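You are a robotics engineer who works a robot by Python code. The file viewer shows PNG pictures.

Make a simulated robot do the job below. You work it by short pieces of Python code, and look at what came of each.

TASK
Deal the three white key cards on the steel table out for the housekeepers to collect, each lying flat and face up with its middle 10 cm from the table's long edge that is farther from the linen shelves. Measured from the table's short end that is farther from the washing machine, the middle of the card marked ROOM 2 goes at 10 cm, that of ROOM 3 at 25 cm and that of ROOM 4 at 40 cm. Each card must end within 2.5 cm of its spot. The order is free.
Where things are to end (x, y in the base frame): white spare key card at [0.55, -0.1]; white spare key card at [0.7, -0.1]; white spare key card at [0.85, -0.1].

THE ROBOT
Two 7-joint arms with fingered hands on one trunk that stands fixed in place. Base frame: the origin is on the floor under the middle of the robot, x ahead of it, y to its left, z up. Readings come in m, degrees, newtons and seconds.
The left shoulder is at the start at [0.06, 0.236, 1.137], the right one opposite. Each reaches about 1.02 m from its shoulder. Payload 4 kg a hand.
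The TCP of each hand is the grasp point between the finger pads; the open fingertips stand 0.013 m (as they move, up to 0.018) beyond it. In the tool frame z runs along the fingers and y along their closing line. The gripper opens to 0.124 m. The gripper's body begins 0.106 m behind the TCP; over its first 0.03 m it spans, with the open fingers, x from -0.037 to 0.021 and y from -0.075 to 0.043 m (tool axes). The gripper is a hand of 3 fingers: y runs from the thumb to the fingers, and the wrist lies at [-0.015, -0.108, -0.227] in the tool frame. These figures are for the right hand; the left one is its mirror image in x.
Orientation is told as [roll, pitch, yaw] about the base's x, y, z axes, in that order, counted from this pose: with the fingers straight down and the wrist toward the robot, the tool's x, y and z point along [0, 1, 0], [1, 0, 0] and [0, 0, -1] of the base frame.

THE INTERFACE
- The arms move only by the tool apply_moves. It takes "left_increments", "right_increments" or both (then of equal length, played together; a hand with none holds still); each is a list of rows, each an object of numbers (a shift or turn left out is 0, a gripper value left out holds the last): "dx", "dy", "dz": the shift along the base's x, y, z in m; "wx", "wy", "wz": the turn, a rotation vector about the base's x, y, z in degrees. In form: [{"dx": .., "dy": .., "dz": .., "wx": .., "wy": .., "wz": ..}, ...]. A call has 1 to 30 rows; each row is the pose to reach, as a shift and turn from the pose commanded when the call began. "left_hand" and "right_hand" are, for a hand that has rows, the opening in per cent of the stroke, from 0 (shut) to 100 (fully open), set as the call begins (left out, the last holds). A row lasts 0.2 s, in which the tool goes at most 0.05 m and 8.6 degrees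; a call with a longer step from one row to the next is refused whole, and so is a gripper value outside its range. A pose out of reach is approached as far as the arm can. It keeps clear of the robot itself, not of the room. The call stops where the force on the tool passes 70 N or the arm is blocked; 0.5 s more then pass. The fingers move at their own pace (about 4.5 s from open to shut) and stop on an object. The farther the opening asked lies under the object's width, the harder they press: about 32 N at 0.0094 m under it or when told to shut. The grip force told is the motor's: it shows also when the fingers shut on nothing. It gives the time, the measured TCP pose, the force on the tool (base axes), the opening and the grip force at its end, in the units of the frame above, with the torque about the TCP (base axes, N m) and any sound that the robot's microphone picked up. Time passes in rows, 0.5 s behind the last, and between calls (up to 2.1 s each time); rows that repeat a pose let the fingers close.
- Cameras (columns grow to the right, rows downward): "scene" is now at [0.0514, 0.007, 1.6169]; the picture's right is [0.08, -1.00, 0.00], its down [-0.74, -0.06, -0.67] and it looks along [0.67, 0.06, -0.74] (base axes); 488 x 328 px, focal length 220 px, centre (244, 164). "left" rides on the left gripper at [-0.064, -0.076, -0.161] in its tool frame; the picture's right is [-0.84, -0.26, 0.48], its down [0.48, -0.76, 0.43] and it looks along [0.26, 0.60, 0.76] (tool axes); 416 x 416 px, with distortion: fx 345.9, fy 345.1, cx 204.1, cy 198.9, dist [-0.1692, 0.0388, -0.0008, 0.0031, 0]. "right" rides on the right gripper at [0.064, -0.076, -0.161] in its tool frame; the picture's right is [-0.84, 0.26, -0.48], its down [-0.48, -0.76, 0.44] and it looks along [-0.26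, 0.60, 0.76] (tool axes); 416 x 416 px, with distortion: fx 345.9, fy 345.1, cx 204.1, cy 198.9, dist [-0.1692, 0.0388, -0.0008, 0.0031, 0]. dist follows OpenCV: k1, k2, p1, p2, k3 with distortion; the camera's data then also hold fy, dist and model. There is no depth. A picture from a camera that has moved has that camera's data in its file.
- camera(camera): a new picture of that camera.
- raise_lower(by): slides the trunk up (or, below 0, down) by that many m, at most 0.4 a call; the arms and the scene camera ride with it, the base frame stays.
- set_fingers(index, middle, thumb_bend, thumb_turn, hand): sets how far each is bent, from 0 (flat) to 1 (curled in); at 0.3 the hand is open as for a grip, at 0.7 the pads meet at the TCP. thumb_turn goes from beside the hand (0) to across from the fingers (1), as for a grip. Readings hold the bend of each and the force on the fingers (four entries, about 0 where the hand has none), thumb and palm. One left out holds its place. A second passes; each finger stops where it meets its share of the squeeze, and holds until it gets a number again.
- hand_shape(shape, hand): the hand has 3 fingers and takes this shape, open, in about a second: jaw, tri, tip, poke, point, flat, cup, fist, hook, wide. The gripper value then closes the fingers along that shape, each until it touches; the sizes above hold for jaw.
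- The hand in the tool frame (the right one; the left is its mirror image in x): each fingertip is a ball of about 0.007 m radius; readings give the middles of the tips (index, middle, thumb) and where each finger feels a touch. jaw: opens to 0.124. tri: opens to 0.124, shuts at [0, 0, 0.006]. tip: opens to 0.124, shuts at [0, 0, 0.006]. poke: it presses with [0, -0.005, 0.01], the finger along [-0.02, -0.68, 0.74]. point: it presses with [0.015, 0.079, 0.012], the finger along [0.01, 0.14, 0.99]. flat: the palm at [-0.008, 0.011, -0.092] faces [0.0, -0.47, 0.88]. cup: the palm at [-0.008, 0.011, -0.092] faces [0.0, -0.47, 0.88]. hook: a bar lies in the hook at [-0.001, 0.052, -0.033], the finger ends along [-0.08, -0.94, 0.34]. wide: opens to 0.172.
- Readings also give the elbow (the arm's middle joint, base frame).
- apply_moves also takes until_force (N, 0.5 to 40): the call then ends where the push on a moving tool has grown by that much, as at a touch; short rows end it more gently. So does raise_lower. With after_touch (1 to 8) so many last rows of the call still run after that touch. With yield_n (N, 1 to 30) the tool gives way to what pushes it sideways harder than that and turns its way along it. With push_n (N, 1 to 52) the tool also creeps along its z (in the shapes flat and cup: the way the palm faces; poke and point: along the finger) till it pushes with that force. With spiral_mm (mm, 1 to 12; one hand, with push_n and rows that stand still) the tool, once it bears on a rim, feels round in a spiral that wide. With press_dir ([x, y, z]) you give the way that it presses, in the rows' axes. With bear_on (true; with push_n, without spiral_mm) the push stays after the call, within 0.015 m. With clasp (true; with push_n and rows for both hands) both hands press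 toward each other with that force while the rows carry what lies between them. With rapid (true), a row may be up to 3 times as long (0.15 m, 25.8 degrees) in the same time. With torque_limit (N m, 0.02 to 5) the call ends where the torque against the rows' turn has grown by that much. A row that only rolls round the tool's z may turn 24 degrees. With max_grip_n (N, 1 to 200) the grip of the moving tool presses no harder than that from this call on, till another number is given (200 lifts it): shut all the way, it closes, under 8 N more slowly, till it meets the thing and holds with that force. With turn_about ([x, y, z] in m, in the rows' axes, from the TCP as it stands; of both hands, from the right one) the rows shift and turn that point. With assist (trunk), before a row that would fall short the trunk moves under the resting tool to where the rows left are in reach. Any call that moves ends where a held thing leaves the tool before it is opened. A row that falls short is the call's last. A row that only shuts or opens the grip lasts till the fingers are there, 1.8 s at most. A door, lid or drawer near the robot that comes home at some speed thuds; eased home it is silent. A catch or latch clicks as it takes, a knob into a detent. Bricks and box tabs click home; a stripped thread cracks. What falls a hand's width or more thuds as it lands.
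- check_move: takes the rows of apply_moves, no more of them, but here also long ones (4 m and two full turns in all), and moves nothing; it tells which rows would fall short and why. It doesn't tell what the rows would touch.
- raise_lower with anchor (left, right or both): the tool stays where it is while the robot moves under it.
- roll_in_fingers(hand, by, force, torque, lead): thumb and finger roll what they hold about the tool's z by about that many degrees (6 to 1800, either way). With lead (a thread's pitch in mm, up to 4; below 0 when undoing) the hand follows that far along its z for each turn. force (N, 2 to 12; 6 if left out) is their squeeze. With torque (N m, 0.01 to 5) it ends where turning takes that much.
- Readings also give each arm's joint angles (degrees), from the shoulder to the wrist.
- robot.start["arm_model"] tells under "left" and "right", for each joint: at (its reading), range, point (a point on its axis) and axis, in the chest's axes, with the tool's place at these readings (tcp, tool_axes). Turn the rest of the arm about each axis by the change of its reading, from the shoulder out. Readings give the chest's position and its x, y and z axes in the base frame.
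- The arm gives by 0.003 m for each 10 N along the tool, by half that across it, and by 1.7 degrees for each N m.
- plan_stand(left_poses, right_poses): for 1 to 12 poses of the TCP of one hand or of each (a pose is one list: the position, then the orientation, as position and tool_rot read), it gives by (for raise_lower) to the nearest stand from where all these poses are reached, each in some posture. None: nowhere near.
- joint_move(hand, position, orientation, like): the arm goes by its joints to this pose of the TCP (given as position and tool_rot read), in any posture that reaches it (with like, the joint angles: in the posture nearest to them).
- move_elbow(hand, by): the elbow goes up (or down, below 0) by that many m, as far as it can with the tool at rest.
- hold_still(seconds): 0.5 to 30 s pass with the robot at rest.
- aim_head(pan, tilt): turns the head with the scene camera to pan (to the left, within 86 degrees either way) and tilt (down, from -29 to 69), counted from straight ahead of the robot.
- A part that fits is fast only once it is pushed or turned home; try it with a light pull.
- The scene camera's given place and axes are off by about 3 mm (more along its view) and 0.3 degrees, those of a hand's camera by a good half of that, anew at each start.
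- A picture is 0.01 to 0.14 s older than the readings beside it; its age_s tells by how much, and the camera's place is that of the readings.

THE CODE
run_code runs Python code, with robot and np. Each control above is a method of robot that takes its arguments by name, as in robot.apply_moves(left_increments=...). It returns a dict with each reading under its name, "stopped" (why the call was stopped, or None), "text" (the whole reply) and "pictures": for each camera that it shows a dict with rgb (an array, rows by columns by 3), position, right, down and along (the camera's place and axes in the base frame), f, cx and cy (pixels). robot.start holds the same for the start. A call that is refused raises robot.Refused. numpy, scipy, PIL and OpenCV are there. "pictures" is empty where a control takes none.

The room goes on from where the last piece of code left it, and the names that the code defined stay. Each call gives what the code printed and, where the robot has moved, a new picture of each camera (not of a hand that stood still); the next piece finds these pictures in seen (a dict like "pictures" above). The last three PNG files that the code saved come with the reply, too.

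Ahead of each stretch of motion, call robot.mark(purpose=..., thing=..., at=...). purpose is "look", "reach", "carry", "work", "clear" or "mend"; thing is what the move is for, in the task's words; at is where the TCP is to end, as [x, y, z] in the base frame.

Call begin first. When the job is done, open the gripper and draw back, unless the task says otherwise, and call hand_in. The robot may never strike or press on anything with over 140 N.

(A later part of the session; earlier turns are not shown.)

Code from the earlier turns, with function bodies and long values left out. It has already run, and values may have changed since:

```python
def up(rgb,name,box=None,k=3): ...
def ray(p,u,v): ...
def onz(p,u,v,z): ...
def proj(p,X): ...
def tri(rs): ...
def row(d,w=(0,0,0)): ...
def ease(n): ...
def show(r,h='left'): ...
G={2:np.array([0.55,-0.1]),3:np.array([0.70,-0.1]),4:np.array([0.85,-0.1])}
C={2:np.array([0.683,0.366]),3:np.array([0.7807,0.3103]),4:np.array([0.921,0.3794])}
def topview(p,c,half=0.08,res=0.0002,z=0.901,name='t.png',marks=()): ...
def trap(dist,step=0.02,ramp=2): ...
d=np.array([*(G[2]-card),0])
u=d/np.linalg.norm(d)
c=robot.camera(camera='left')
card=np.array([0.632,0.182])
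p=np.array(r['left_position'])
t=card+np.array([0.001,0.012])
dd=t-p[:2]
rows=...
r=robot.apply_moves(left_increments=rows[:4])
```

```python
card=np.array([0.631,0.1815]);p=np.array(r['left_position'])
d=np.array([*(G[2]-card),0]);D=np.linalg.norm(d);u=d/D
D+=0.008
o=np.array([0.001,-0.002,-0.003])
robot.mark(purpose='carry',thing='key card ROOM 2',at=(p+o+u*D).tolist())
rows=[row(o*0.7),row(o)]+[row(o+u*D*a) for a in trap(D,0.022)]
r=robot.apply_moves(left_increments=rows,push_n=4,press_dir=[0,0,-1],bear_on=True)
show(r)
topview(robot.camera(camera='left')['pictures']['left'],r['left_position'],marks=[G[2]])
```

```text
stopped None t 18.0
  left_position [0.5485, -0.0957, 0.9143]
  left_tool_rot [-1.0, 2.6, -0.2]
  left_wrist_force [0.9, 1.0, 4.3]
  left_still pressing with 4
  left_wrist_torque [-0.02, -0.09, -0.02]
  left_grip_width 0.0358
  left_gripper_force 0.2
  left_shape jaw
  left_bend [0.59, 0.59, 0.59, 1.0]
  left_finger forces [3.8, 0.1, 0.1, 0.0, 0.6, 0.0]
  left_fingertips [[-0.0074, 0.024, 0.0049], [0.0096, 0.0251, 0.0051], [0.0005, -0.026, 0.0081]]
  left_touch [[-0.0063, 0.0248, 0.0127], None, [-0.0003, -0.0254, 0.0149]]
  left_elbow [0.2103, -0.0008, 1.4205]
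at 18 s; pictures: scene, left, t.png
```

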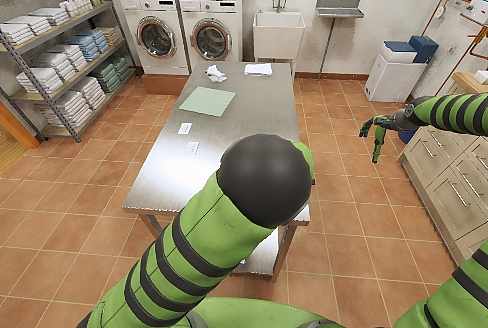

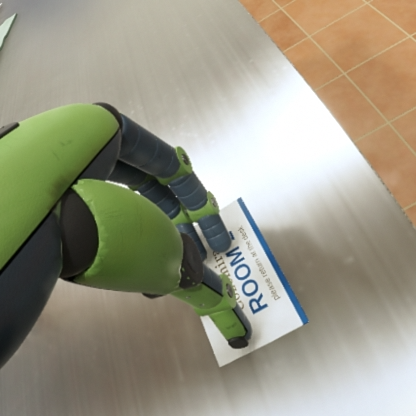

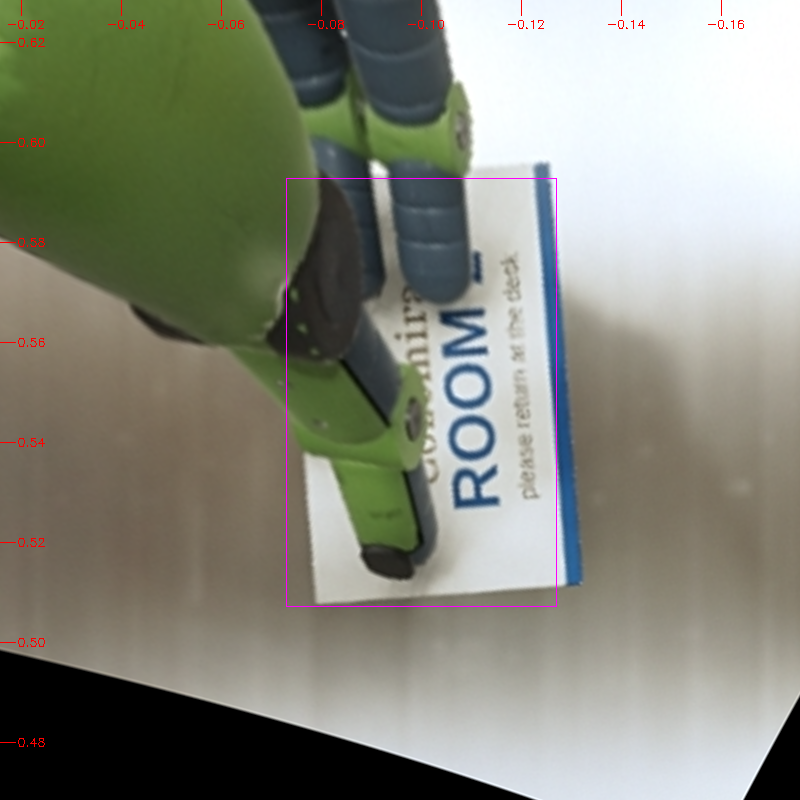

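```python
def hop(r,n,off=(0.002,0.008),zend=0.922,w=(0,0,0)):
    p=np.array(r['left_position']);t=np.array([*(C[n]+np.array(off)),zend]);d=t-p
    robot.mark(purpose='reach',thing='key card ROOM %d'%n,at=t.tolist())
    A=trap(np.linalg.norm(d),0.044,ramp=3)
    rows=[row((0,0,0.009)),row((0,0,0.022))]
    for i,a in enumerate(A):
        z=0.022+0.028*np.sin(np.pi*(i+1)/len(A))**0.8 if i+1<len(A) else d[2]+0.012
        rows.append(row((d[0]*a,d[1]*a,z),np.array(w)*a))
    rows+=[row(d+[0,0,0.004],w),row(d,w)]
    return robot.apply_moves(left_increments=rows)
r=hop(r,3,w=(0,-0.2,0.2))
show(r)
topview(robot.camera(camera='left')['pictures']['left'],r['left_position'],marks=[C[3]])
```

```text
stopped None t 22.0
  left_position [0.7805, 0.3195, 0.9228]
  left_tool_rot [-0.9, 2.5, 0.3]
  left_wrist_force [0.3, -0.5, 1.1]
  left_wrist_torque [-0.01, -0.01, 0.0]
  left_grip_width 0.0351
  left_gripper_force 0.1
  left_shape jaw
  left_bend [0.59, 0.59, 0.59, 1.0]
  left_finger forces [0.0, 0.0, 0.0, 0.1, 0.0, 0.0]
  left_fingertips [[-0.0074, 0.024, 0.0049], [0.0096, 0.0251, 0.0051], [0.0005, -0.026, 0.0081]]
  left_elbow [0.368, 0.3581, 1.3592]
at 22 s; pictures: scene, left, t.png
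```

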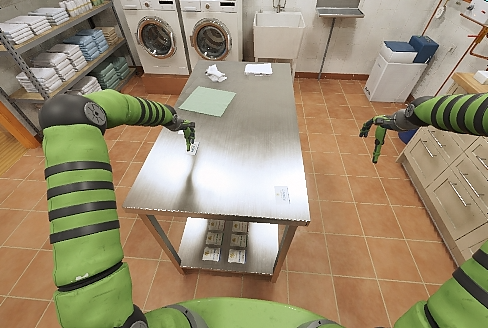

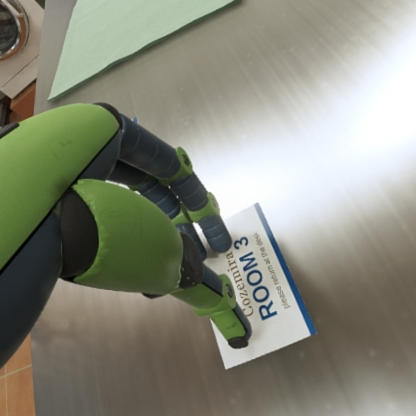

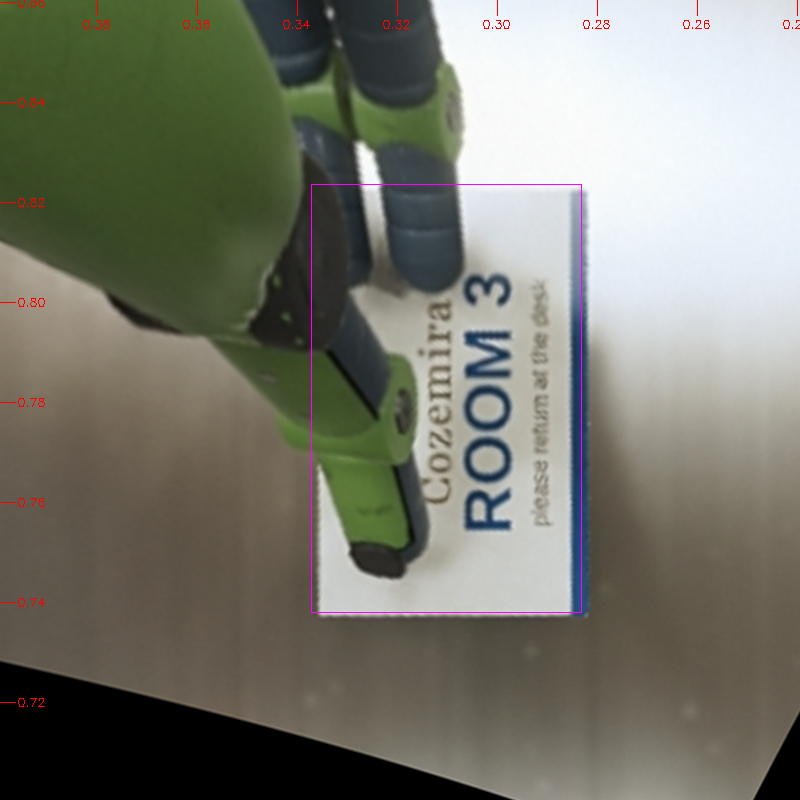

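```python
def slide(r,n,card):
    p=np.array(r['left_position'])
    d=np.array([*(G[n]-card),0]);D=np.linalg.norm(d);u=d/D;D*=1.015
    o=np.array([0,0,0.918-p[2]])
    robot.mark(purpose='carry',thing='key card ROOM %d'%n,at=[*(p+u*D)[:2].tolist(),0.915])
    rows=[row(o*0.6),row(o*0.9),row(o)]+[row(o+u*D*a) for a in trap(D,0.022)]
    return robot.apply_moves(left_increments=rows,push_n=4,press_dir=[0,0,-1],bear_on=True)
r=slide(r,3,np.array([0.780,0.309]))
show(r)
topview(robot.camera(camera='left')['pictures']['left'],r['left_position'],marks=[G[3]])
```

```text
stopped None t 27.7
  left_position [0.7001, -0.0957, 0.9157]
  left_tool_rot [-0.8, 2.3, 0.4]
  left_wrist_force [0.4, 1.3, 4.7]
  left_still pressing with 4
  left_wrist_torque [-0.03, -0.13, 0.01]
  left_grip_width 0.0346
  left_gripper_force 0.0
  left_shape jaw
  left_bend [0.59, 0.59, 0.59, 1.0]
  left_finger forces [4.5, 0.0, 0.0, 0.0, 0.7, 0.0]
  left_fingertips [[-0.0074, 0.024, 0.0049], [0.0087, 0.0241, 0.0053], [0.0005, -0.026, 0.0081]]
  left_touch [[-0.0061, 0.024, 0.0127], None, [-0.0001, -0.0257, 0.0147]]
  left_elbow [0.3202, 0.0398, 1.3667]
at 28 s; pictures: scene, left, t.png
```

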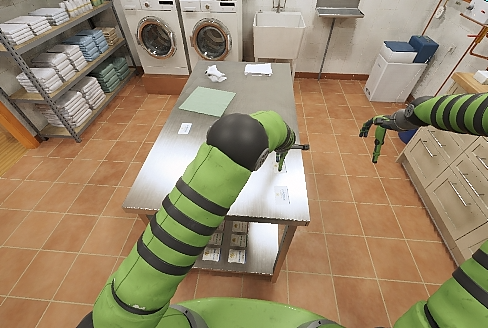

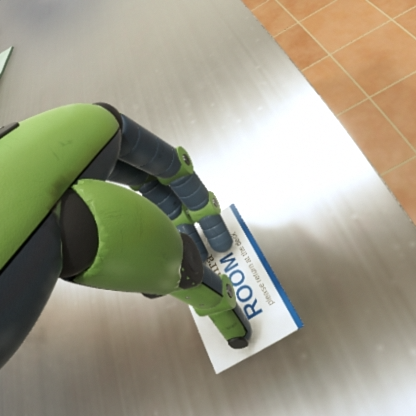

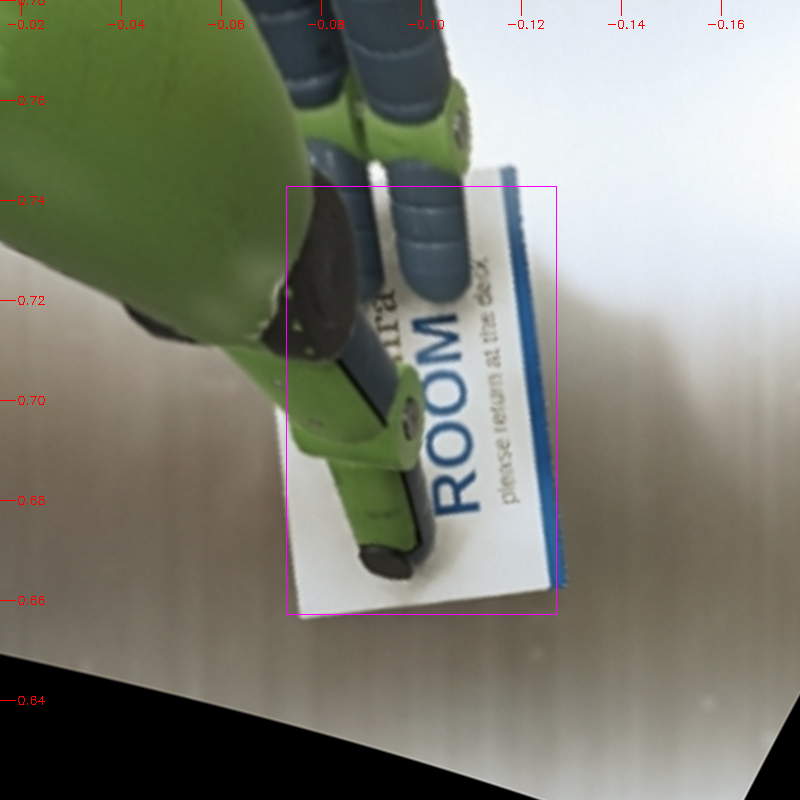

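```python
r=hop(r,4,off=(0.003,0.009))
show(r)
topview(robot.camera(camera='left')['pictures']['left'],r['left_position'],marks=[C[4]])
```

```text
stopped None t 31.8
  left_position [0.9172, 0.3709, 0.9466]
  left_tool_rot [-0.9, 2.6, 0.2]
  left_wrist_force [-0.2, -0.2, 0.2]
  left_wrist_torque [-0.01, 0.02, 0.02]
  left_grip_width 0.0343
  left_gripper_force 0.0
  left_shape jaw
  left_bend [0.59, 0.59, 0.59, 1.0]
  left_finger forces [0.1, 0.0, 0.0, 0.0, 0.1, 0.0]
  left_fingertips [[-0.0074, 0.024, 0.0049], [0.0089, 0.0248, 0.0049], [0.0004, -0.0255, 0.0081]]
  left_elbow [0.4491, 0.3215, 1.1775]
  left hand out of reach, approached as far as the arm can row 17 (row 17: the arm is stretched; short by 0.009 m and 0.0 degrees)
at 32 s; pictures: scene, left, t.png
```

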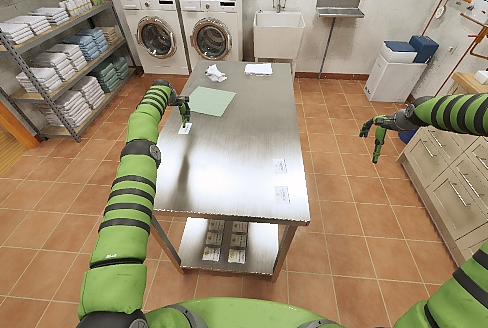

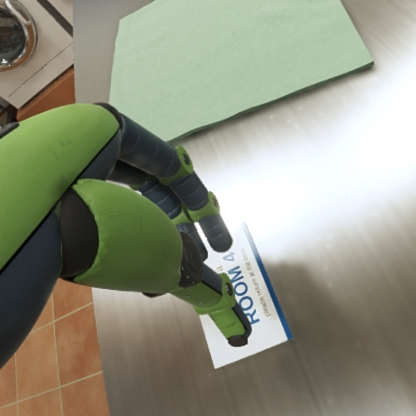

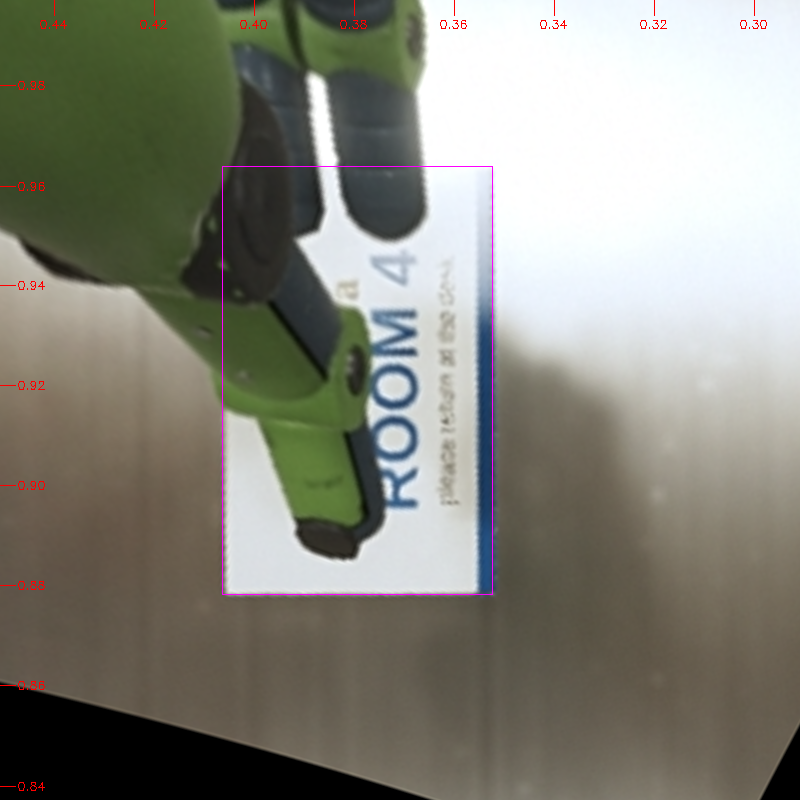

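```python
print(r['left_joint angles'],r['chest position'])
print(robot.check_move(left_increments=[row((-0.02,0,0))])['text'])
p=np.array(r['left_position']);t=np.array([0.88,0.389,0.923]);d=t-p
dd=np.array([*(G[4]-C[4]),0])*1.02
w=(0,2.4,0)
print(robot.check_move(left_increments=[row(d,w),row(d+[0,0,-0.01],w),row(d+dd/2+[0,0,-0.01],w),row(d+dd+[0,0,-0.01],w)])['text'])
```

```text
[10.3, 74.5, 3.4, 17.9, -16.5, 50.5, -10.0] [0.0031, -0.0, 1.1368]
every row is in reach
left fingertips at the last pose, as now bent (base frame): [[0.919, 0.364, 0.939], [0.92, 0.381, 0.938], [0.87, 0.371, 0.938]]
every row is in reach
left fingertips at the last pose, as now bent (base frame): [[0.829, -0.107, 0.904], [0.83, -0.09, 0.904], [0.78, -0.099, 0.905]]
at 32 s; pictures: scene
```

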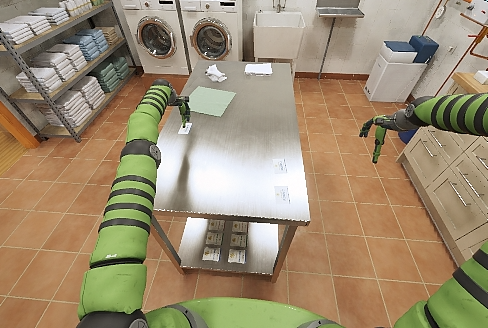

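```python
d=np.array([0.882,0.389,0.923])-np.array([0.916,0.372,0.945]);w=np.array([0,2.8,0])
robot.mark(purpose='reach',thing='key card ROOM 4',at=[0.882,0.389,0.923])
r=robot.apply_moves(left_increments=[row(d*a,w*a) for a in ease(4)])
show(r)
topview(robot.camera(camera='left')['pictures']['left'],C[4],marks=[C[4]])
```

```text
stopped None t 33.1
  left_position [0.8817, 0.3888, 0.9231]
  left_tool_rot [-1.0, 5.5, 0.3]
  left_wrist_force [-0.2, 0.2, -0.6]
  left_wrist_torque [0.02, 0.02, -0.04]
  left_grip_width 0.0343
  left_gripper_force 0.0
  left_shape jaw
  left_bend [0.59, 0.59, 0.59, 1.0]
  left_finger forces [0.0, 0.0, 0.1, 0.0, 0.0, 0.1]
  left_fingertips [[-0.0074, 0.024, 0.0049], [0.0089, 0.0248, 0.0049], [0.0004, -0.0255, 0.0081]]
  left_elbow [0.4292, 0.3551, 1.2291]
at 33 s; pictures: scene, left, t.png
```

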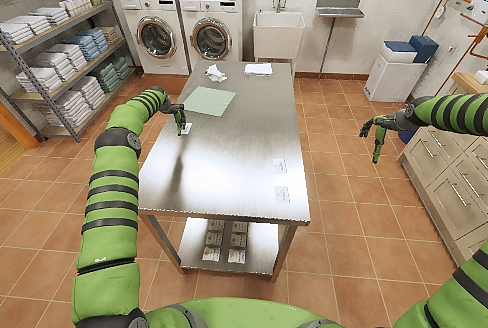

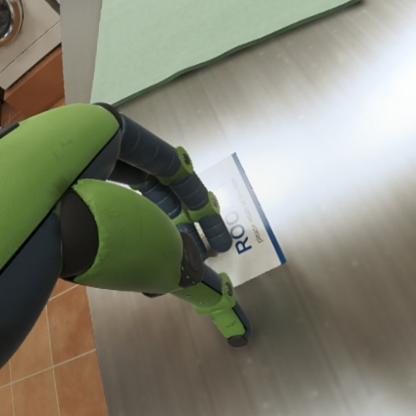

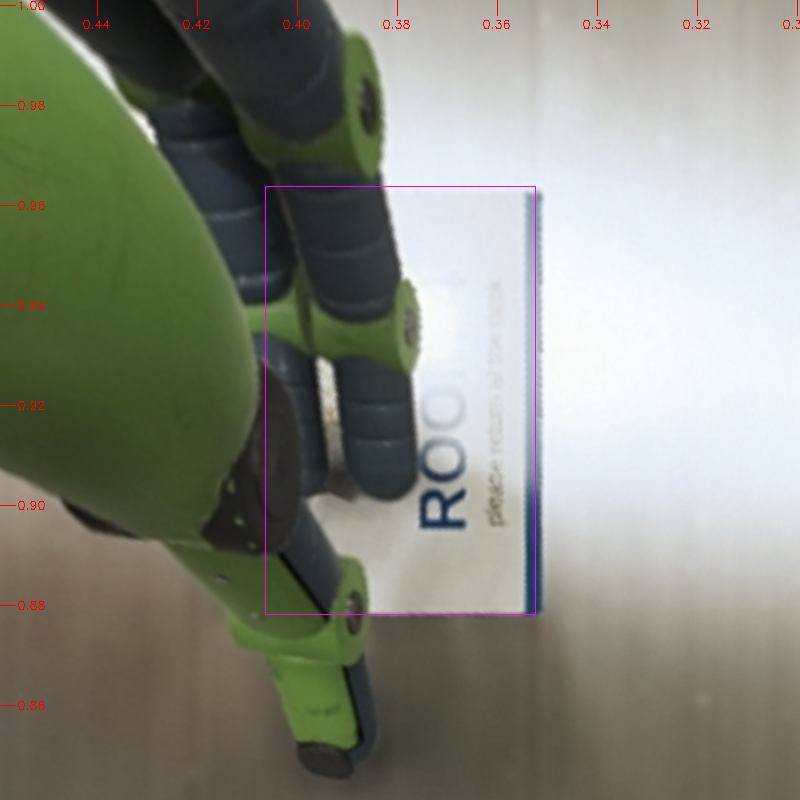

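```python
r=slide(r,4,np.array([0.9215,0.382]))
show(r)
topview(robot.camera(camera='left')['pictures']['left'],G[4],marks=[G[4]])
```

```text
stopped None t 39.3
  left_position [0.809, -0.1016, 0.9161]
  left_tool_rot [-0.9, 5.2, 0.3]
  left_wrist_force [0.5, 1.3, 4.1]
  left_still pressing with 4
  left_wrist_torque [0.0, -0.12, 0.05]
  left_grip_width 0.0342
  left_gripper_force 0.0
  left_shape jaw
  left_bend [0.59, 0.59, 0.59, 1.0]
  left_finger forces [4.1, 0.0, 0.0, 0.1, 0.0, 0.0]
  left_fingertips [[-0.0074, 0.024, 0.0049], [0.0089, 0.0248, 0.0049], [0.0004, -0.0255, 0.0081]]
  left_touch [[-0.0054, 0.024, 0.0133], None, None]
  left_elbow [0.3984, 0.069, 1.271]
at 39 s; pictures: scene, left, t.png
```

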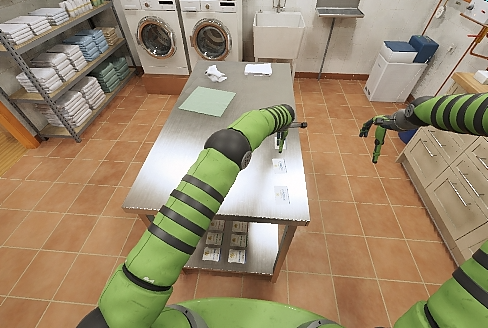

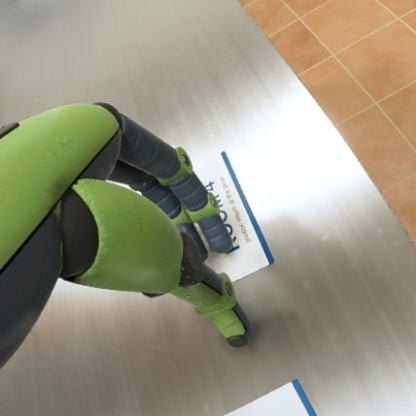

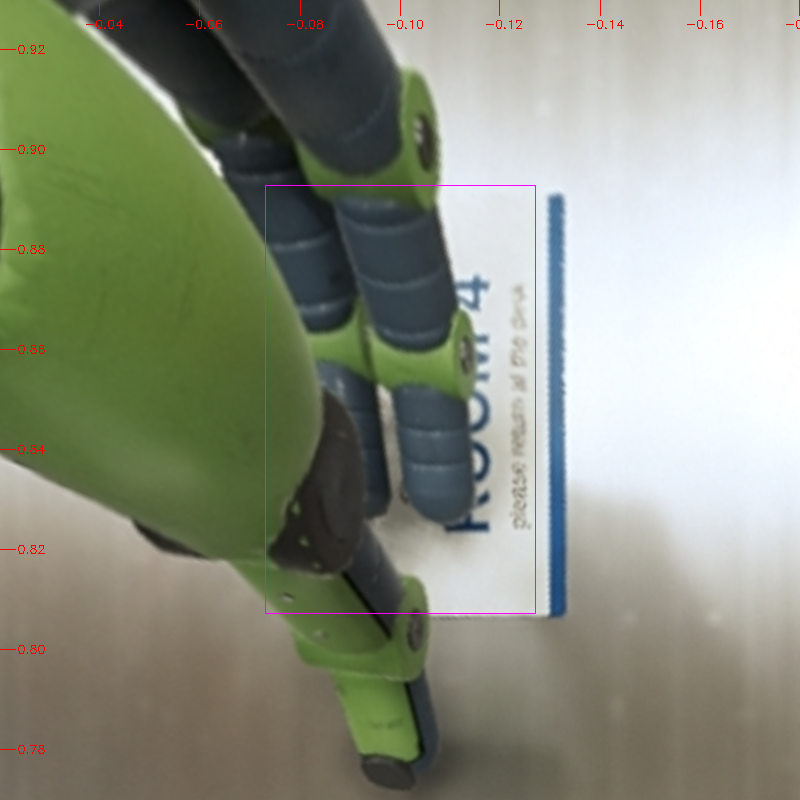

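```python
t=np.array([0.58,0.18,1.08])
robot.mark(purpose='clear',thing='key card ROOM 4',at=t.tolist())
r=robot.apply_moves(left_increments=[row((0,0,0.01)),row((-0.002,0.002,0.03))])
d=t-np.array(r['left_position'])
r=robot.apply_moves(left_increments=[row(d*a,np.array([0.9,-5.4,0])*a) for a in ease(15)],left_hand=100)
show(r)
Sf=robot.camera(camera='scene')['pictures']['scene']
topview(Sf,(0.68,-0.03),half=0.27,res=0.0006,marks=list(G.values()))
up(Sf['rgb'],'a.png',k=3)
```

```text
stopped None t 44.3
  left_position [0.5812, 0.181, 1.0794]
  left_tool_rot [-0.2, 0.1, 0.1]
  left_wrist_force [0.8, 0.0, 0.1]
  left_wrist_torque [-0.02, -0.01, 0.02]
  left_grip_width 0.117
  left_gripper_force 0.1
  left_shape jaw
  left_bend [0.3, 0.3, 0.09, 0.98]
  left_finger forces [0.0, 0.1, 0.0, 0.1, 0.1, 0.1]
  left_fingertips [[-0.008, 0.069, 0.0049], [0.0089, 0.0694, 0.0049], [-0.0008, -0.0689, 0.0019]]
  left_elbow [0.172, 0.2605, 1.5201]
at 44 s; pictures: scene, left, t.png, a.png
```

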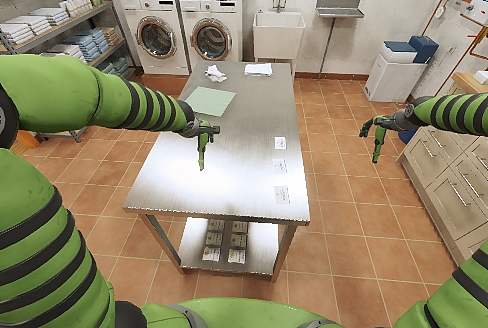

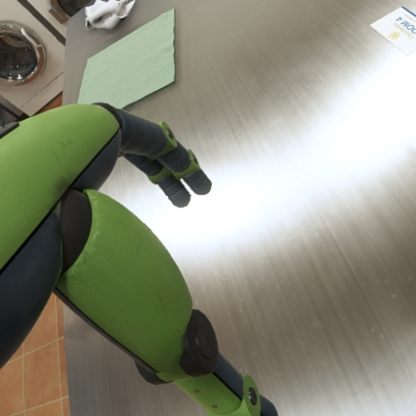

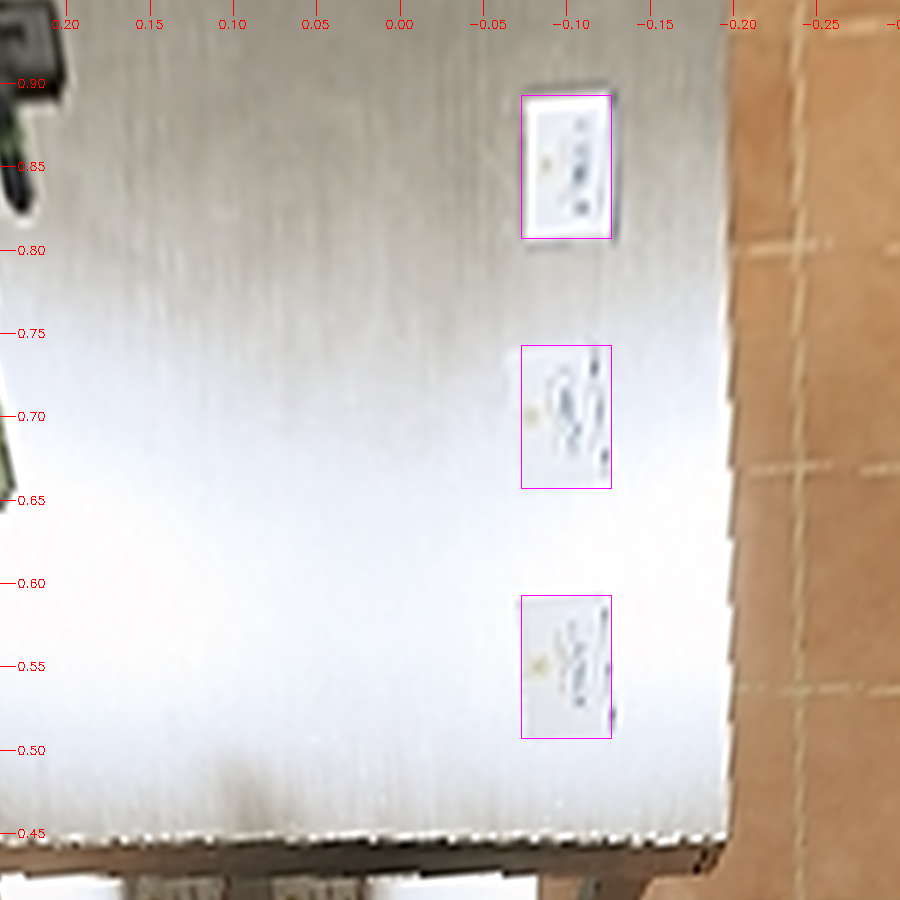

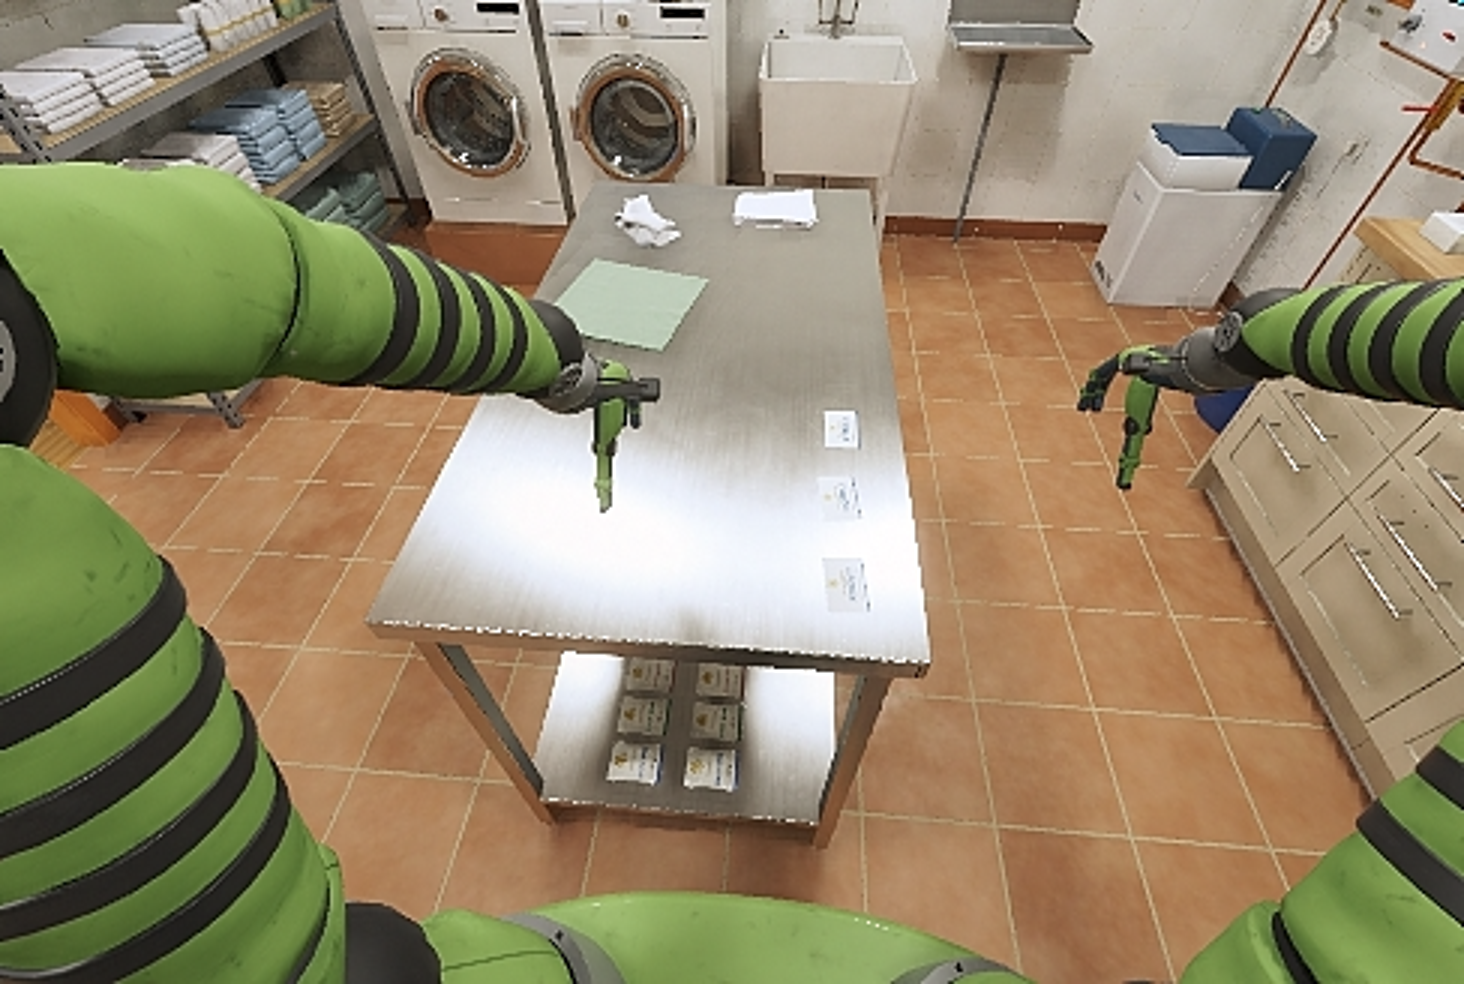

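Request:
hand_in()

```text
Handed in.
```

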